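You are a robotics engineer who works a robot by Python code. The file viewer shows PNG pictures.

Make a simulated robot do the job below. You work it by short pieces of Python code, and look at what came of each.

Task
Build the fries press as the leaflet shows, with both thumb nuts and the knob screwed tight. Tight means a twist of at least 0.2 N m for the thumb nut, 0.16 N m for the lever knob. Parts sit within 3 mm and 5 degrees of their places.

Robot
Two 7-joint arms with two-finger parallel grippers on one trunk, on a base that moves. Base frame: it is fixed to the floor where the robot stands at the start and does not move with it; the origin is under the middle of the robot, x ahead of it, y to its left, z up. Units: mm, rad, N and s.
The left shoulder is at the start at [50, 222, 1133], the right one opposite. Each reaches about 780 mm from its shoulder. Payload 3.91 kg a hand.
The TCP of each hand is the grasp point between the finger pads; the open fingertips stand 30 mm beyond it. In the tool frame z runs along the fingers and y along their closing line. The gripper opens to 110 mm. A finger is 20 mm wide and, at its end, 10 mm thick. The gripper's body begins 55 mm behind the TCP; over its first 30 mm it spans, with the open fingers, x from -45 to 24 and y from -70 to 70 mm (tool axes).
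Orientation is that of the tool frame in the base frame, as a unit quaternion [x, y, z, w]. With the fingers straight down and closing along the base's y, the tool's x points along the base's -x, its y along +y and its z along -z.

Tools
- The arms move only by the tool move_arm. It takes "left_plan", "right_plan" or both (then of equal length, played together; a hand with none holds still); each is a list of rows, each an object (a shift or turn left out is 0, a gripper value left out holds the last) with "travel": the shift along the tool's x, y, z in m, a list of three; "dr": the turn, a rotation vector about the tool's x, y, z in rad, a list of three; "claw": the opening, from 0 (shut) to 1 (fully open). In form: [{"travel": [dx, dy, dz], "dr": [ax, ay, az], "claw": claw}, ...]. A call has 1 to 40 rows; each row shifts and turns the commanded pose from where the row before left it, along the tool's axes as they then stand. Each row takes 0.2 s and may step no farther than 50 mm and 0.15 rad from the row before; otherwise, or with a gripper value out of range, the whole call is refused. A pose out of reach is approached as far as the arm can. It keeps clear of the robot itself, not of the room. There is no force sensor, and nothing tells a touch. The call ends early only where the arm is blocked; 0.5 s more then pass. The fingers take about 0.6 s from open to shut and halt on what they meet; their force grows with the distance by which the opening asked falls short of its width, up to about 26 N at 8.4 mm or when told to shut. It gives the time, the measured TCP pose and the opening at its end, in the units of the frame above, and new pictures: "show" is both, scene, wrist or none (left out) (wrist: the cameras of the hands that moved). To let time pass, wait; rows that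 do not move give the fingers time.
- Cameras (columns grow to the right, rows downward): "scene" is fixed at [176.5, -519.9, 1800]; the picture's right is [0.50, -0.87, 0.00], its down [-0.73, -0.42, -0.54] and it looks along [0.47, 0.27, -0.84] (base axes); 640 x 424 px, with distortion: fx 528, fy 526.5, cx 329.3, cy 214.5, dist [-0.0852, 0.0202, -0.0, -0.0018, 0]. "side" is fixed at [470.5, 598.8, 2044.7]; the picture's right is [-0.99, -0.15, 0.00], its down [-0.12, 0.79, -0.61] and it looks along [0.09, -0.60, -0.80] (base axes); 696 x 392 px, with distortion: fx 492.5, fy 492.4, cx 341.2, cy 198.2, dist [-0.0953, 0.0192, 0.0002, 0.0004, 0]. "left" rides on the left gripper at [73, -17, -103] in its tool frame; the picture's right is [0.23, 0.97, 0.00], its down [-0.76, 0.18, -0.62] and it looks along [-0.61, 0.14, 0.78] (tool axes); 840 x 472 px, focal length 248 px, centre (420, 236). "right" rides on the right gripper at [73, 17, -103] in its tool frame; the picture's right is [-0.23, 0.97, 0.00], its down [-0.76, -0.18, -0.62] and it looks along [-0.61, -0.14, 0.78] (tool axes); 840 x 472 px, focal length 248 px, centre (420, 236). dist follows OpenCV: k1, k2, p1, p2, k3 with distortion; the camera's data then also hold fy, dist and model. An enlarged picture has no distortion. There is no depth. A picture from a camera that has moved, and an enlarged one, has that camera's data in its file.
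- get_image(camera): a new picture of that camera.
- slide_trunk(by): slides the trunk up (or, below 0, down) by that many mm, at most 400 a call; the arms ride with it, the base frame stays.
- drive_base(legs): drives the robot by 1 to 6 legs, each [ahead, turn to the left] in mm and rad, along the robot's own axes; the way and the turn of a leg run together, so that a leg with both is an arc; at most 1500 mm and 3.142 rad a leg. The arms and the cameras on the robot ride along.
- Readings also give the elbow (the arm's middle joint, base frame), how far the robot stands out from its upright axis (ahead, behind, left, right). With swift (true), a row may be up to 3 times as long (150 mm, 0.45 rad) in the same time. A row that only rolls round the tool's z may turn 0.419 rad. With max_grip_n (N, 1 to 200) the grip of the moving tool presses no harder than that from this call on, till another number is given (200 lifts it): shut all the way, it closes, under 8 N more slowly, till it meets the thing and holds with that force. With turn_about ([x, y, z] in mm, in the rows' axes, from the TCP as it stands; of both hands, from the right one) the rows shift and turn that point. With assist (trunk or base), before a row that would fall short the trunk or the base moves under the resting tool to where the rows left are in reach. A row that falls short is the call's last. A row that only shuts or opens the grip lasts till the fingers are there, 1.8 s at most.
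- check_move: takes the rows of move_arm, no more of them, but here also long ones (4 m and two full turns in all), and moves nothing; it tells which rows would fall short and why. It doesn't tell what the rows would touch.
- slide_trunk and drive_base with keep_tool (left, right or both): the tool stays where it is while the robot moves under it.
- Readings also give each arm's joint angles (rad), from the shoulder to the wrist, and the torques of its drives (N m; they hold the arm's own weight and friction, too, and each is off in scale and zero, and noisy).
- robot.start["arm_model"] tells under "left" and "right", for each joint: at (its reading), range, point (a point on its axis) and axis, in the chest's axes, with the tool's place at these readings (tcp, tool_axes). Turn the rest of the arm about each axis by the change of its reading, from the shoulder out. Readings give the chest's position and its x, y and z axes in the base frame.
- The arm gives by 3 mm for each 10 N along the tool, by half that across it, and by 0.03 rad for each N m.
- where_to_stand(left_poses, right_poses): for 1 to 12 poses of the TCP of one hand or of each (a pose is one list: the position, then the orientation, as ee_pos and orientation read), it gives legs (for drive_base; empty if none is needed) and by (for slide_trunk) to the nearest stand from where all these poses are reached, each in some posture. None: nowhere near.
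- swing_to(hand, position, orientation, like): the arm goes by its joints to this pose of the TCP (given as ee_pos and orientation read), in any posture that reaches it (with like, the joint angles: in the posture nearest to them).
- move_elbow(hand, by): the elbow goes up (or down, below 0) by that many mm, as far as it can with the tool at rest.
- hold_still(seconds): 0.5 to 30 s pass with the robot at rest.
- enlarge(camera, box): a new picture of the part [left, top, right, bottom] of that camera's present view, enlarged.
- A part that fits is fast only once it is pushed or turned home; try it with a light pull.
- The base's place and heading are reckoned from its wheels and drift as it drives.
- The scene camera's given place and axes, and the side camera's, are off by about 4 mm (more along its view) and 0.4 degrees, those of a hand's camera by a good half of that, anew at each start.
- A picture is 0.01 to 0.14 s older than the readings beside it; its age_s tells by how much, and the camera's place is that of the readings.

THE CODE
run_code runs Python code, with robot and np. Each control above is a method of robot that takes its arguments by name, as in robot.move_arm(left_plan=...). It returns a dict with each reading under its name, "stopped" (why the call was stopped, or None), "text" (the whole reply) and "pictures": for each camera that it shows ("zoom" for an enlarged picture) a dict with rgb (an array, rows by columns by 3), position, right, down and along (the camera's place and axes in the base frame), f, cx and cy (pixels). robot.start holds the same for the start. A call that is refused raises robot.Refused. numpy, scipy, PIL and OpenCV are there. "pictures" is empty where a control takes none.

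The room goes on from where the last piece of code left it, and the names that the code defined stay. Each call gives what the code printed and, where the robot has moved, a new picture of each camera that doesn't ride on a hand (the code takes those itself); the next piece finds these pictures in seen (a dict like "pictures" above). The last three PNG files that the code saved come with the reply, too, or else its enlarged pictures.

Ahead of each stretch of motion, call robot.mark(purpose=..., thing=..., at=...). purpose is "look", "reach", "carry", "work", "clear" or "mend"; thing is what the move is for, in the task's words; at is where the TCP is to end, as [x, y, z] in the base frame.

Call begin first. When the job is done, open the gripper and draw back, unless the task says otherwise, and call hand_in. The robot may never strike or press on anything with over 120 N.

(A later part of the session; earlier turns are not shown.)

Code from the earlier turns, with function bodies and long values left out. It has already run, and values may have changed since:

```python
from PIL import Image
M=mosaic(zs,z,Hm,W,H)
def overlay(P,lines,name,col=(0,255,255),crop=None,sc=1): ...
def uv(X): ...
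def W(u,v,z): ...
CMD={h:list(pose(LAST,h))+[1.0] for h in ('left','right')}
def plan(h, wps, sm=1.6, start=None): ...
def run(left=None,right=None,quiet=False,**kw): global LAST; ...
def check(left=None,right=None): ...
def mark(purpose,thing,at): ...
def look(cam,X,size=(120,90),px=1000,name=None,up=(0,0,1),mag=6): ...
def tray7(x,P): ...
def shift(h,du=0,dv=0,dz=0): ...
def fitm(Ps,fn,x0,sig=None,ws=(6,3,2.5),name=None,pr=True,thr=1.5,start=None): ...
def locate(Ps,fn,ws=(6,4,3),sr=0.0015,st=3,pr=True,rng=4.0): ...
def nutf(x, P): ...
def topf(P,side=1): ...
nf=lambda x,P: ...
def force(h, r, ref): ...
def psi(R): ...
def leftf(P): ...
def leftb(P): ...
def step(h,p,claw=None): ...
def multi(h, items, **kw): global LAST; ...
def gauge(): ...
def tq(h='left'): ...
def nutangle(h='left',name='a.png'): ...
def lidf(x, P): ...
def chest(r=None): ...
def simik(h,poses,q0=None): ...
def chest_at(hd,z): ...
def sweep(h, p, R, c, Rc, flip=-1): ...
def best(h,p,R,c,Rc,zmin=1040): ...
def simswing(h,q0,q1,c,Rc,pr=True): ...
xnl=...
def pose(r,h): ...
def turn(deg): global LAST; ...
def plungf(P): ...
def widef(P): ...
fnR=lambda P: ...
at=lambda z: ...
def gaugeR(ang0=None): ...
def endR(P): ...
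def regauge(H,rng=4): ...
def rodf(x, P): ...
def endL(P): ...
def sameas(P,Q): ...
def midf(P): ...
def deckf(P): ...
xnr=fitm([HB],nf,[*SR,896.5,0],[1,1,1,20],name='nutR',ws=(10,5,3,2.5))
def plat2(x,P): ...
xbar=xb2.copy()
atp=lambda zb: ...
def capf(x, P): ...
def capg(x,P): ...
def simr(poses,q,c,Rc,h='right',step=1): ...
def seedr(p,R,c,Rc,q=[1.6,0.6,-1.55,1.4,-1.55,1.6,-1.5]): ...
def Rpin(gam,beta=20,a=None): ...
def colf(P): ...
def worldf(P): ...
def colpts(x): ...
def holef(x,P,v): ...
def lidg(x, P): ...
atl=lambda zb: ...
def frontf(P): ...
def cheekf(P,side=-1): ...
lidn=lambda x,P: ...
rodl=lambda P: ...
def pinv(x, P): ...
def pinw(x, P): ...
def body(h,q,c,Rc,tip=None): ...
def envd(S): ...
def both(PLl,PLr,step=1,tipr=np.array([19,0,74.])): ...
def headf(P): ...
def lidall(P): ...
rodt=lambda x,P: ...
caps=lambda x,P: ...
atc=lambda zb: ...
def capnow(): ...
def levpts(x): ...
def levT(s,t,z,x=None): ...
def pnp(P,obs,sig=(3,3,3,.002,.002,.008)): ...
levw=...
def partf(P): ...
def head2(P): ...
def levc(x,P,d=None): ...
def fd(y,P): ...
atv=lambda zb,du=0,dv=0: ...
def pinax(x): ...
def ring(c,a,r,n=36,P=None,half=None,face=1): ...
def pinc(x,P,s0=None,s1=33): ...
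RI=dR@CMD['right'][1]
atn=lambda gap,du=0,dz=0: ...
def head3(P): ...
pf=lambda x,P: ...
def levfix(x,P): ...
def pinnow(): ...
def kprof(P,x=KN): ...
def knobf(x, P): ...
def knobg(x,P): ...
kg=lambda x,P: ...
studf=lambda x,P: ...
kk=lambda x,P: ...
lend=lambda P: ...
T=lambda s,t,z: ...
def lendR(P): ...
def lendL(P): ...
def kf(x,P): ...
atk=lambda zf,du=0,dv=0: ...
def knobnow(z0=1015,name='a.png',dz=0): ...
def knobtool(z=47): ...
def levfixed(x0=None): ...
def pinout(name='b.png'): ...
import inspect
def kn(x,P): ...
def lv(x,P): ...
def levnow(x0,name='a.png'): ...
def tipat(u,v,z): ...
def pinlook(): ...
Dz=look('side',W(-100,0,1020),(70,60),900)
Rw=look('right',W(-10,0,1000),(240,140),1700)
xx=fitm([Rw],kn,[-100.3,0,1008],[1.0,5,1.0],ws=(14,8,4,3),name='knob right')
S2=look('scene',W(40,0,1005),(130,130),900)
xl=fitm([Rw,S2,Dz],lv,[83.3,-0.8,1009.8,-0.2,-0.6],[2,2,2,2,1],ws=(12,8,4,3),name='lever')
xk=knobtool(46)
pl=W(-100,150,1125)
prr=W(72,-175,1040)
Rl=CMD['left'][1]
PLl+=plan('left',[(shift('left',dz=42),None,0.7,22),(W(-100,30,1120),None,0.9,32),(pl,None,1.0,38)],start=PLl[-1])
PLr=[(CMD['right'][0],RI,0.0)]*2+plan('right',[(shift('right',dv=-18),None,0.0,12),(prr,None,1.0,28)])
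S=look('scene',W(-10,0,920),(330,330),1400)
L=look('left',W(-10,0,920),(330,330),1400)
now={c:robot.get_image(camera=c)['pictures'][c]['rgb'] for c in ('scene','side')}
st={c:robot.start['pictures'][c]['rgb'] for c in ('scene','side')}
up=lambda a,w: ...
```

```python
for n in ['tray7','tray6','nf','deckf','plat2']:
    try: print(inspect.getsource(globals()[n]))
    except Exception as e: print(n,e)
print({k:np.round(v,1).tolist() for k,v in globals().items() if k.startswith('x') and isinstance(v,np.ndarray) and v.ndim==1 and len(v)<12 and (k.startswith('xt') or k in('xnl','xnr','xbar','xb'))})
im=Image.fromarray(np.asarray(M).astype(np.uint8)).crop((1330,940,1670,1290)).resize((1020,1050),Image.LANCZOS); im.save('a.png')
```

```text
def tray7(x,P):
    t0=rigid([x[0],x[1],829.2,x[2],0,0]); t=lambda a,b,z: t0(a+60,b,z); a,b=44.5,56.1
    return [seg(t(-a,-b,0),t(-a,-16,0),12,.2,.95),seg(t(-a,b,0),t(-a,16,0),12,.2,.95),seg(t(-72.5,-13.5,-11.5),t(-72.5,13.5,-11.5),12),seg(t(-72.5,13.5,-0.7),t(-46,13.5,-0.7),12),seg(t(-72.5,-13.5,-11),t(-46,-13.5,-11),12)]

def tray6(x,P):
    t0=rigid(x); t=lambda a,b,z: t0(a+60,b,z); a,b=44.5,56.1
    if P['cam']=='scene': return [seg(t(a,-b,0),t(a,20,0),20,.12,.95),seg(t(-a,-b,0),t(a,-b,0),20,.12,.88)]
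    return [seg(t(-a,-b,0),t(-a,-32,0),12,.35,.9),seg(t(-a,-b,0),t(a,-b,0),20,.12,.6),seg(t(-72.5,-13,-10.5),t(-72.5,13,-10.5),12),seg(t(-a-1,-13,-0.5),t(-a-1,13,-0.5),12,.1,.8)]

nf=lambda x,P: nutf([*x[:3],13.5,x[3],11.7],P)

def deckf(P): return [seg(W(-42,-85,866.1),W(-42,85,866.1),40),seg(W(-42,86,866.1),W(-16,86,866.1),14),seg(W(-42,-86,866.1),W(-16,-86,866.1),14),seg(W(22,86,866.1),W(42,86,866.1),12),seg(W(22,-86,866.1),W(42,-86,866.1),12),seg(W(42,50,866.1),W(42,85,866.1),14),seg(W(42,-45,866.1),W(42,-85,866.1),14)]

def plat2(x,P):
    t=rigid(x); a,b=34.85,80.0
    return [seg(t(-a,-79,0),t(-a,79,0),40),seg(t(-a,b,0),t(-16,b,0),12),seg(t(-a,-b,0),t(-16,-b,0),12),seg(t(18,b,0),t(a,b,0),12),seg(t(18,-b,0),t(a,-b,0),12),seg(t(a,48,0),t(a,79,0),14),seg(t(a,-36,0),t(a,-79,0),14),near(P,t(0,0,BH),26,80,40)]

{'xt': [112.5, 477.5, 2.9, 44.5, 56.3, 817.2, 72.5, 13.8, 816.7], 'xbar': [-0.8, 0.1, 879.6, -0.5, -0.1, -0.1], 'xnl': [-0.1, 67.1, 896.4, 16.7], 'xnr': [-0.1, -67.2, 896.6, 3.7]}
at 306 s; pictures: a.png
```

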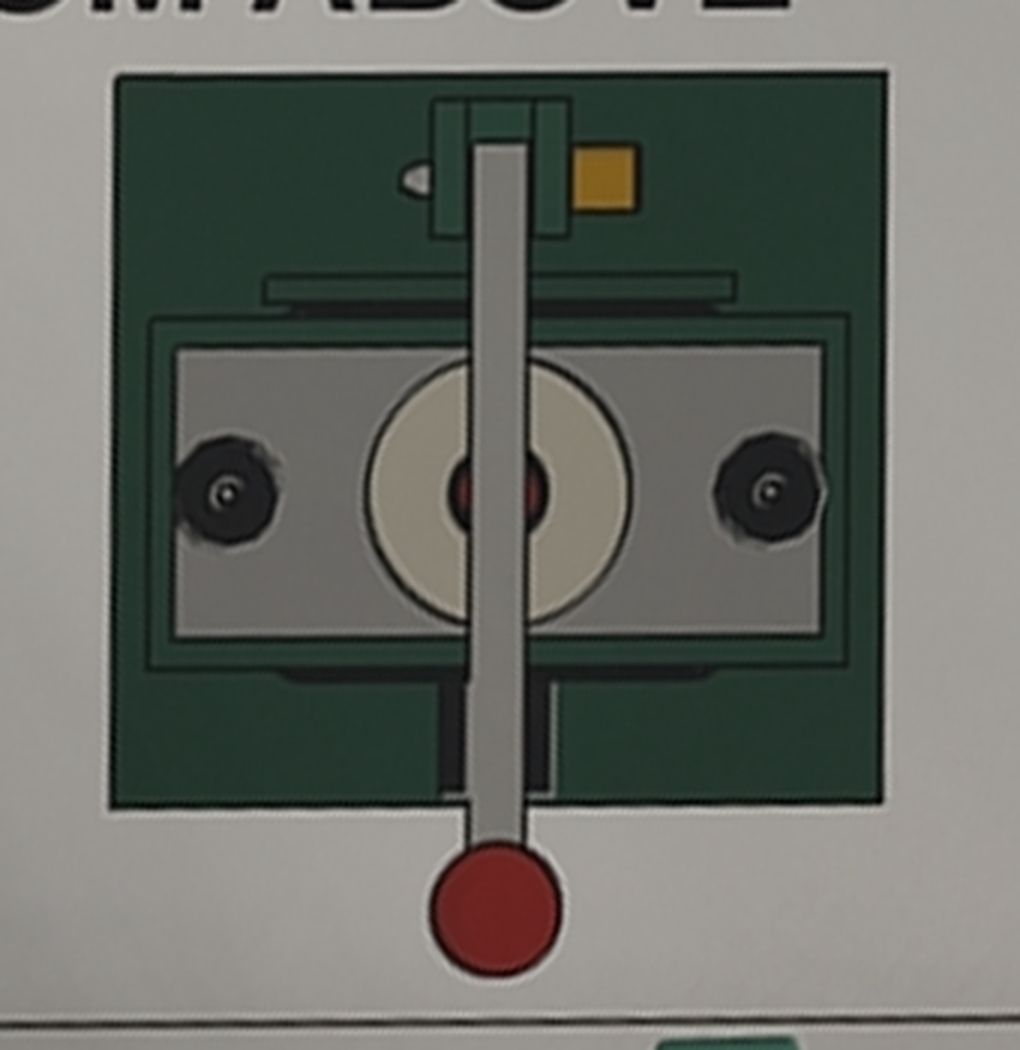

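```python
S=look('scene',W(-15,0,860),(240,240),1400)
L=look('left',W(-15,0,860),(240,240),1400); locate(L,lambda P: deckf(P)[:3]+nf(xnl,P)+plat2(xbar,P)[:2]+lidall(P),sr=0.003)
xtr=fitm([S,L],tray7,[-60,0,0],[5,5,3],ws=(12,8,4,3),name='tray (u+60 = centre)')
a_=fitm([S,L],nf,xnl,[1,1,1,10],ws=(5,3),name='left nut'); b_=fitm([S],nf,xnr,[1,1,1,10],ws=(5,3),name='right nut'); print(xnl,xnr)
overlay(S,tray7(xtr,S)+nf(xnl,S)+nf(xnr,S)+deckf(S)[:3]+plat2(xbar,S)[:3],'a.png'); overlay(L,tray7(xtr,L)+nf(xnl,L)+deckf(L)[:3]+plat2(xbar,L)[:3],'b.png')
```

```text
true [ -99.1  150.9 1127.5] -read [-0.1  1.   1. ] -cam [-0.6 -0.4  2.7] -cmd [0.9 0.9 2.5] rot [0.12, 0.22, 0.3] 13/40 8/14 5/14 14/24 5/5 4/5 5/5 1/5 5/5 5/5 5/5 5/5 5/5 5/5 5/5 5/5 40/40 12/12 21/24 45/50 9/30
tray (u+60 = centre) [-60.54, 1.55, -0.3] 0/12 1/12 12/12 5/12 10/12 12/12 12/12 0/12 0/12 0/12
left nut [-0.17, 67.14, 896.62, 18.31] 16/24 5/5 5/5 5/5 5/5 5/5 5/5 5/5 5/5 5/5 5/5 5/5 5/5 13/24 5/5 5/5 4/5 2/5 5/5 5/5 5/5 5/5 5/5 5/5 5/5 5/5
right nut [-0.53, -66.89, 896.5, 3.69] 16/24 5/5 5/5 5/5 5/5 5/5 5/5 5/5 4/5 4/5 5/5 5/5 5/5
[ -0.1  67.1 896.4  16.7] [ -0.1 -67.2 896.6   3.7]
at 306 s; pictures: a.png, b.png
```

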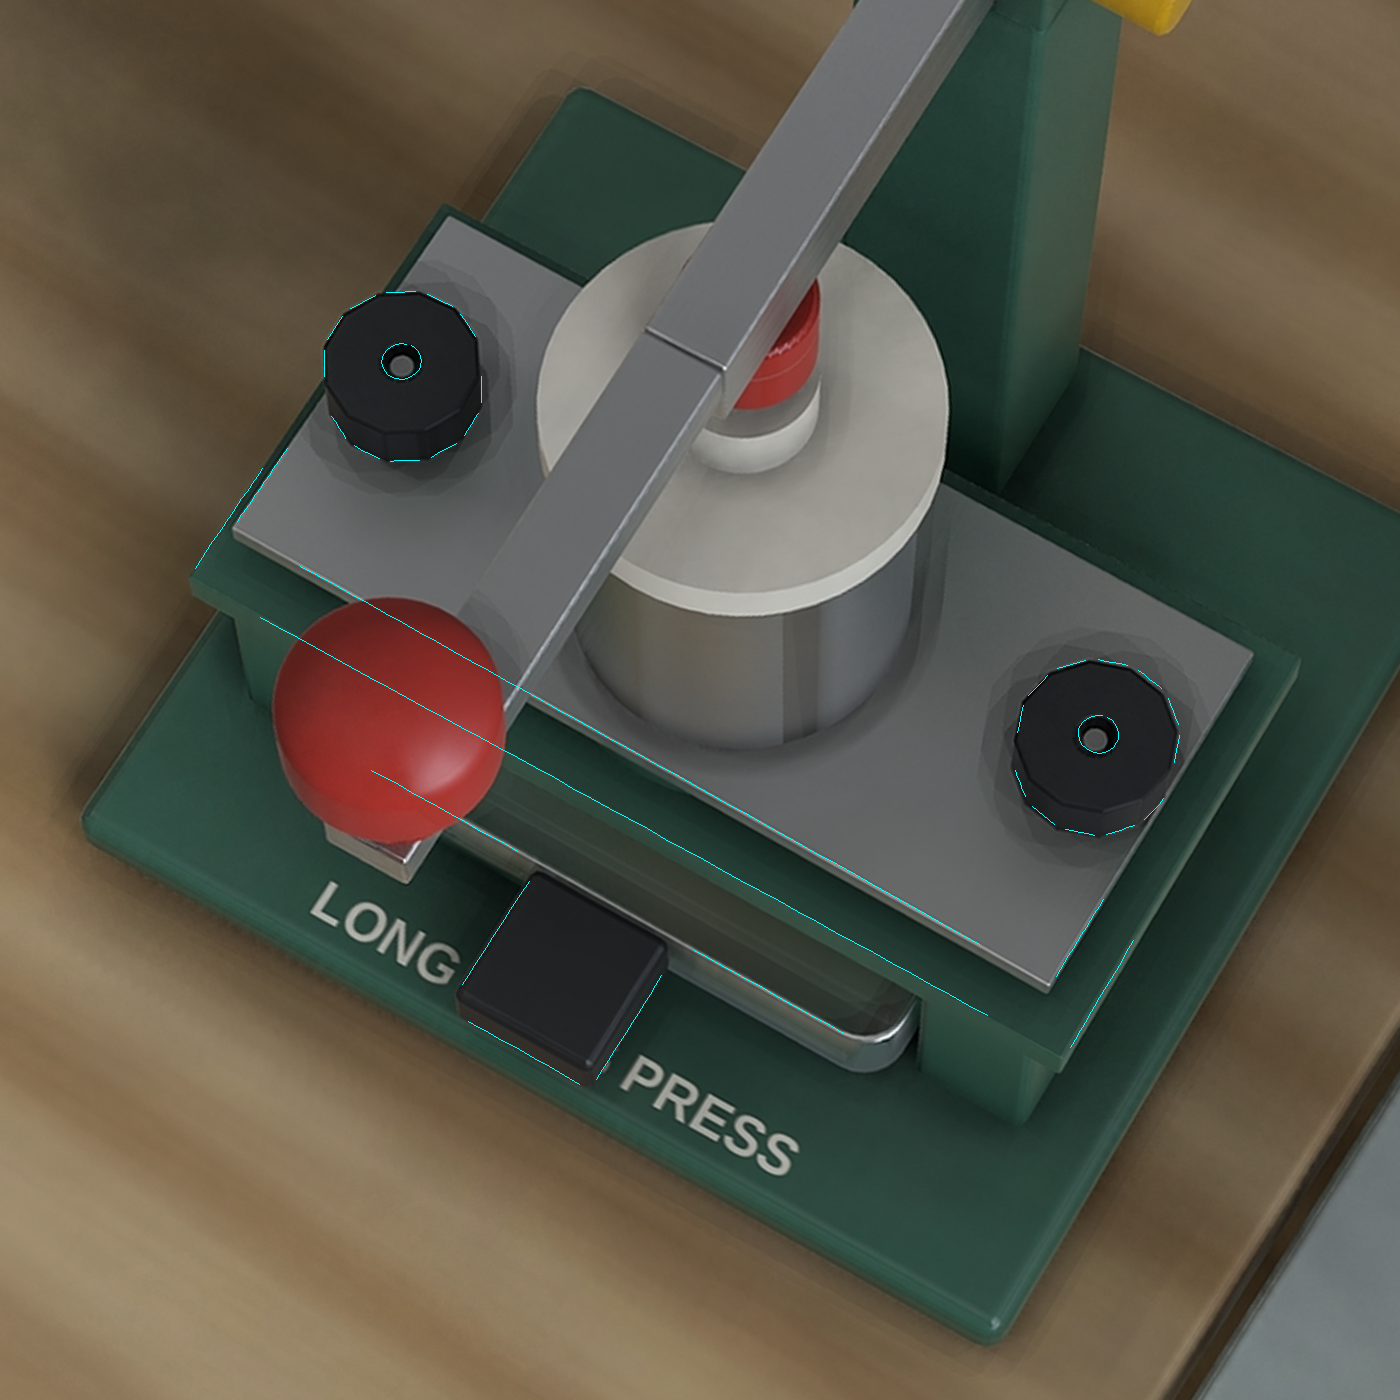

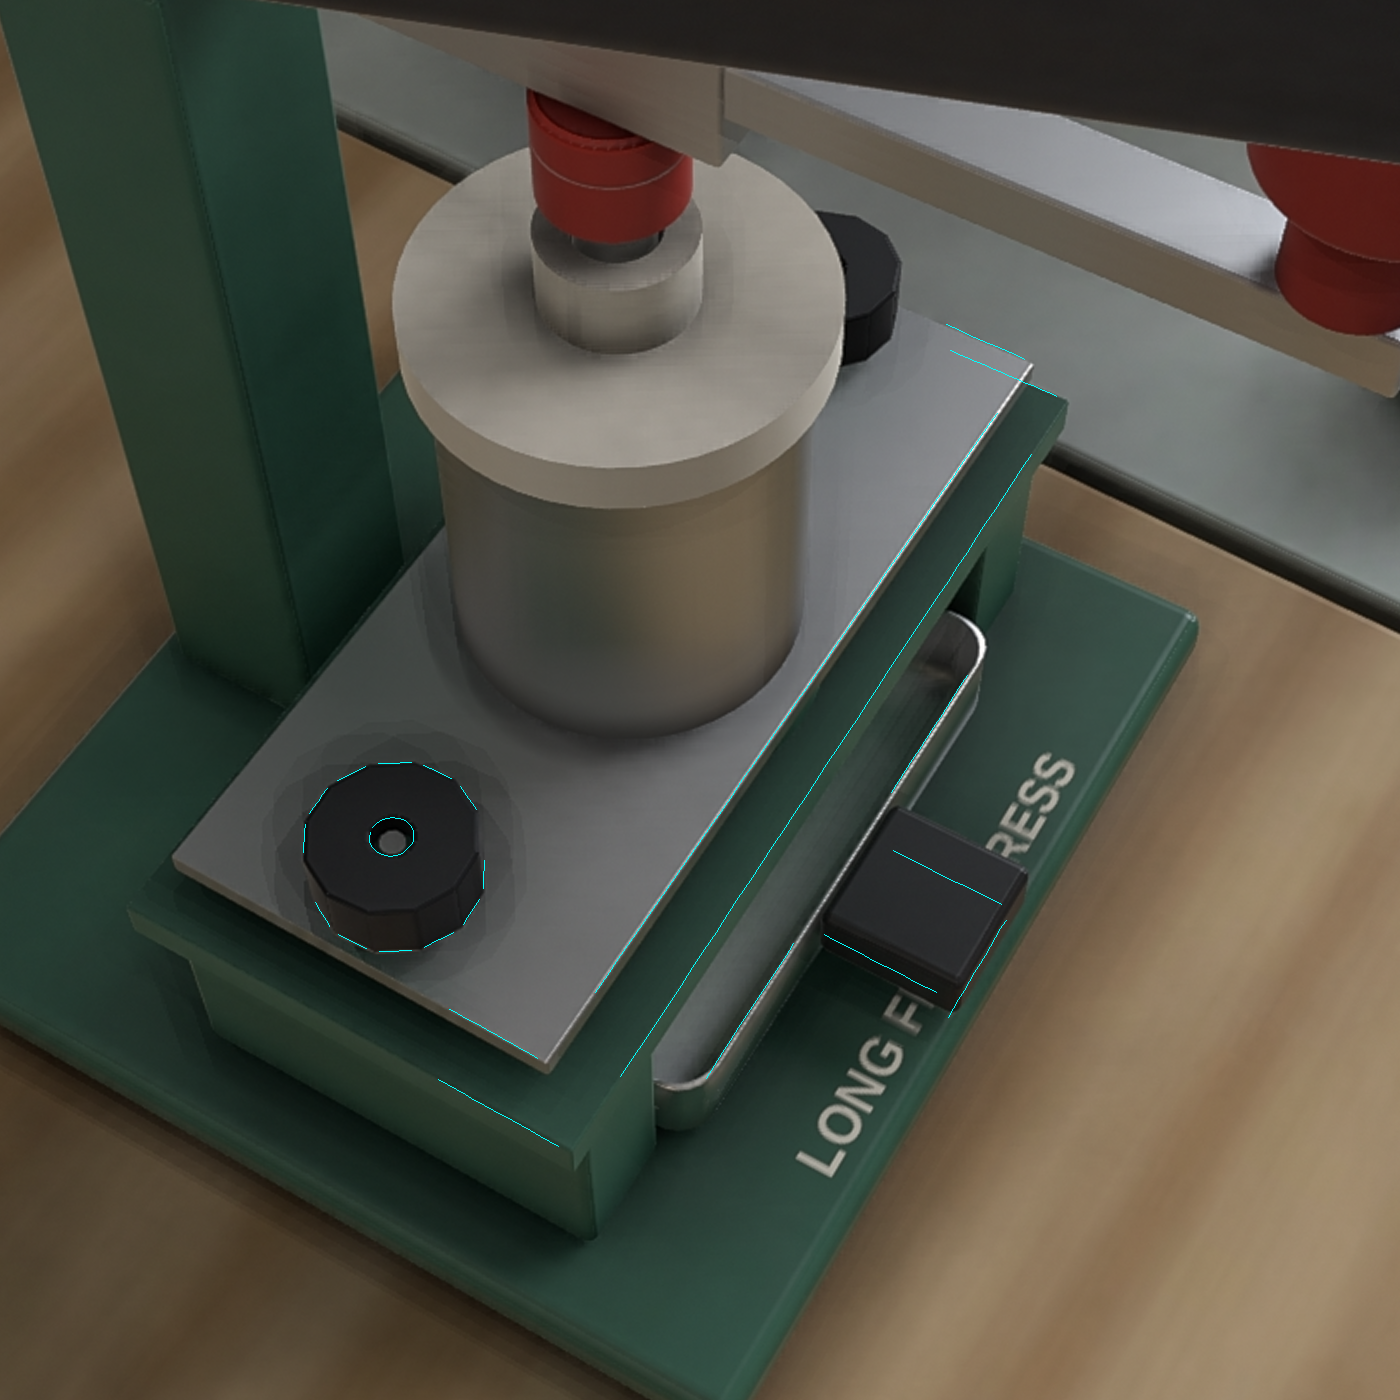

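Request:
hand_in()

```text
Handed in.
```

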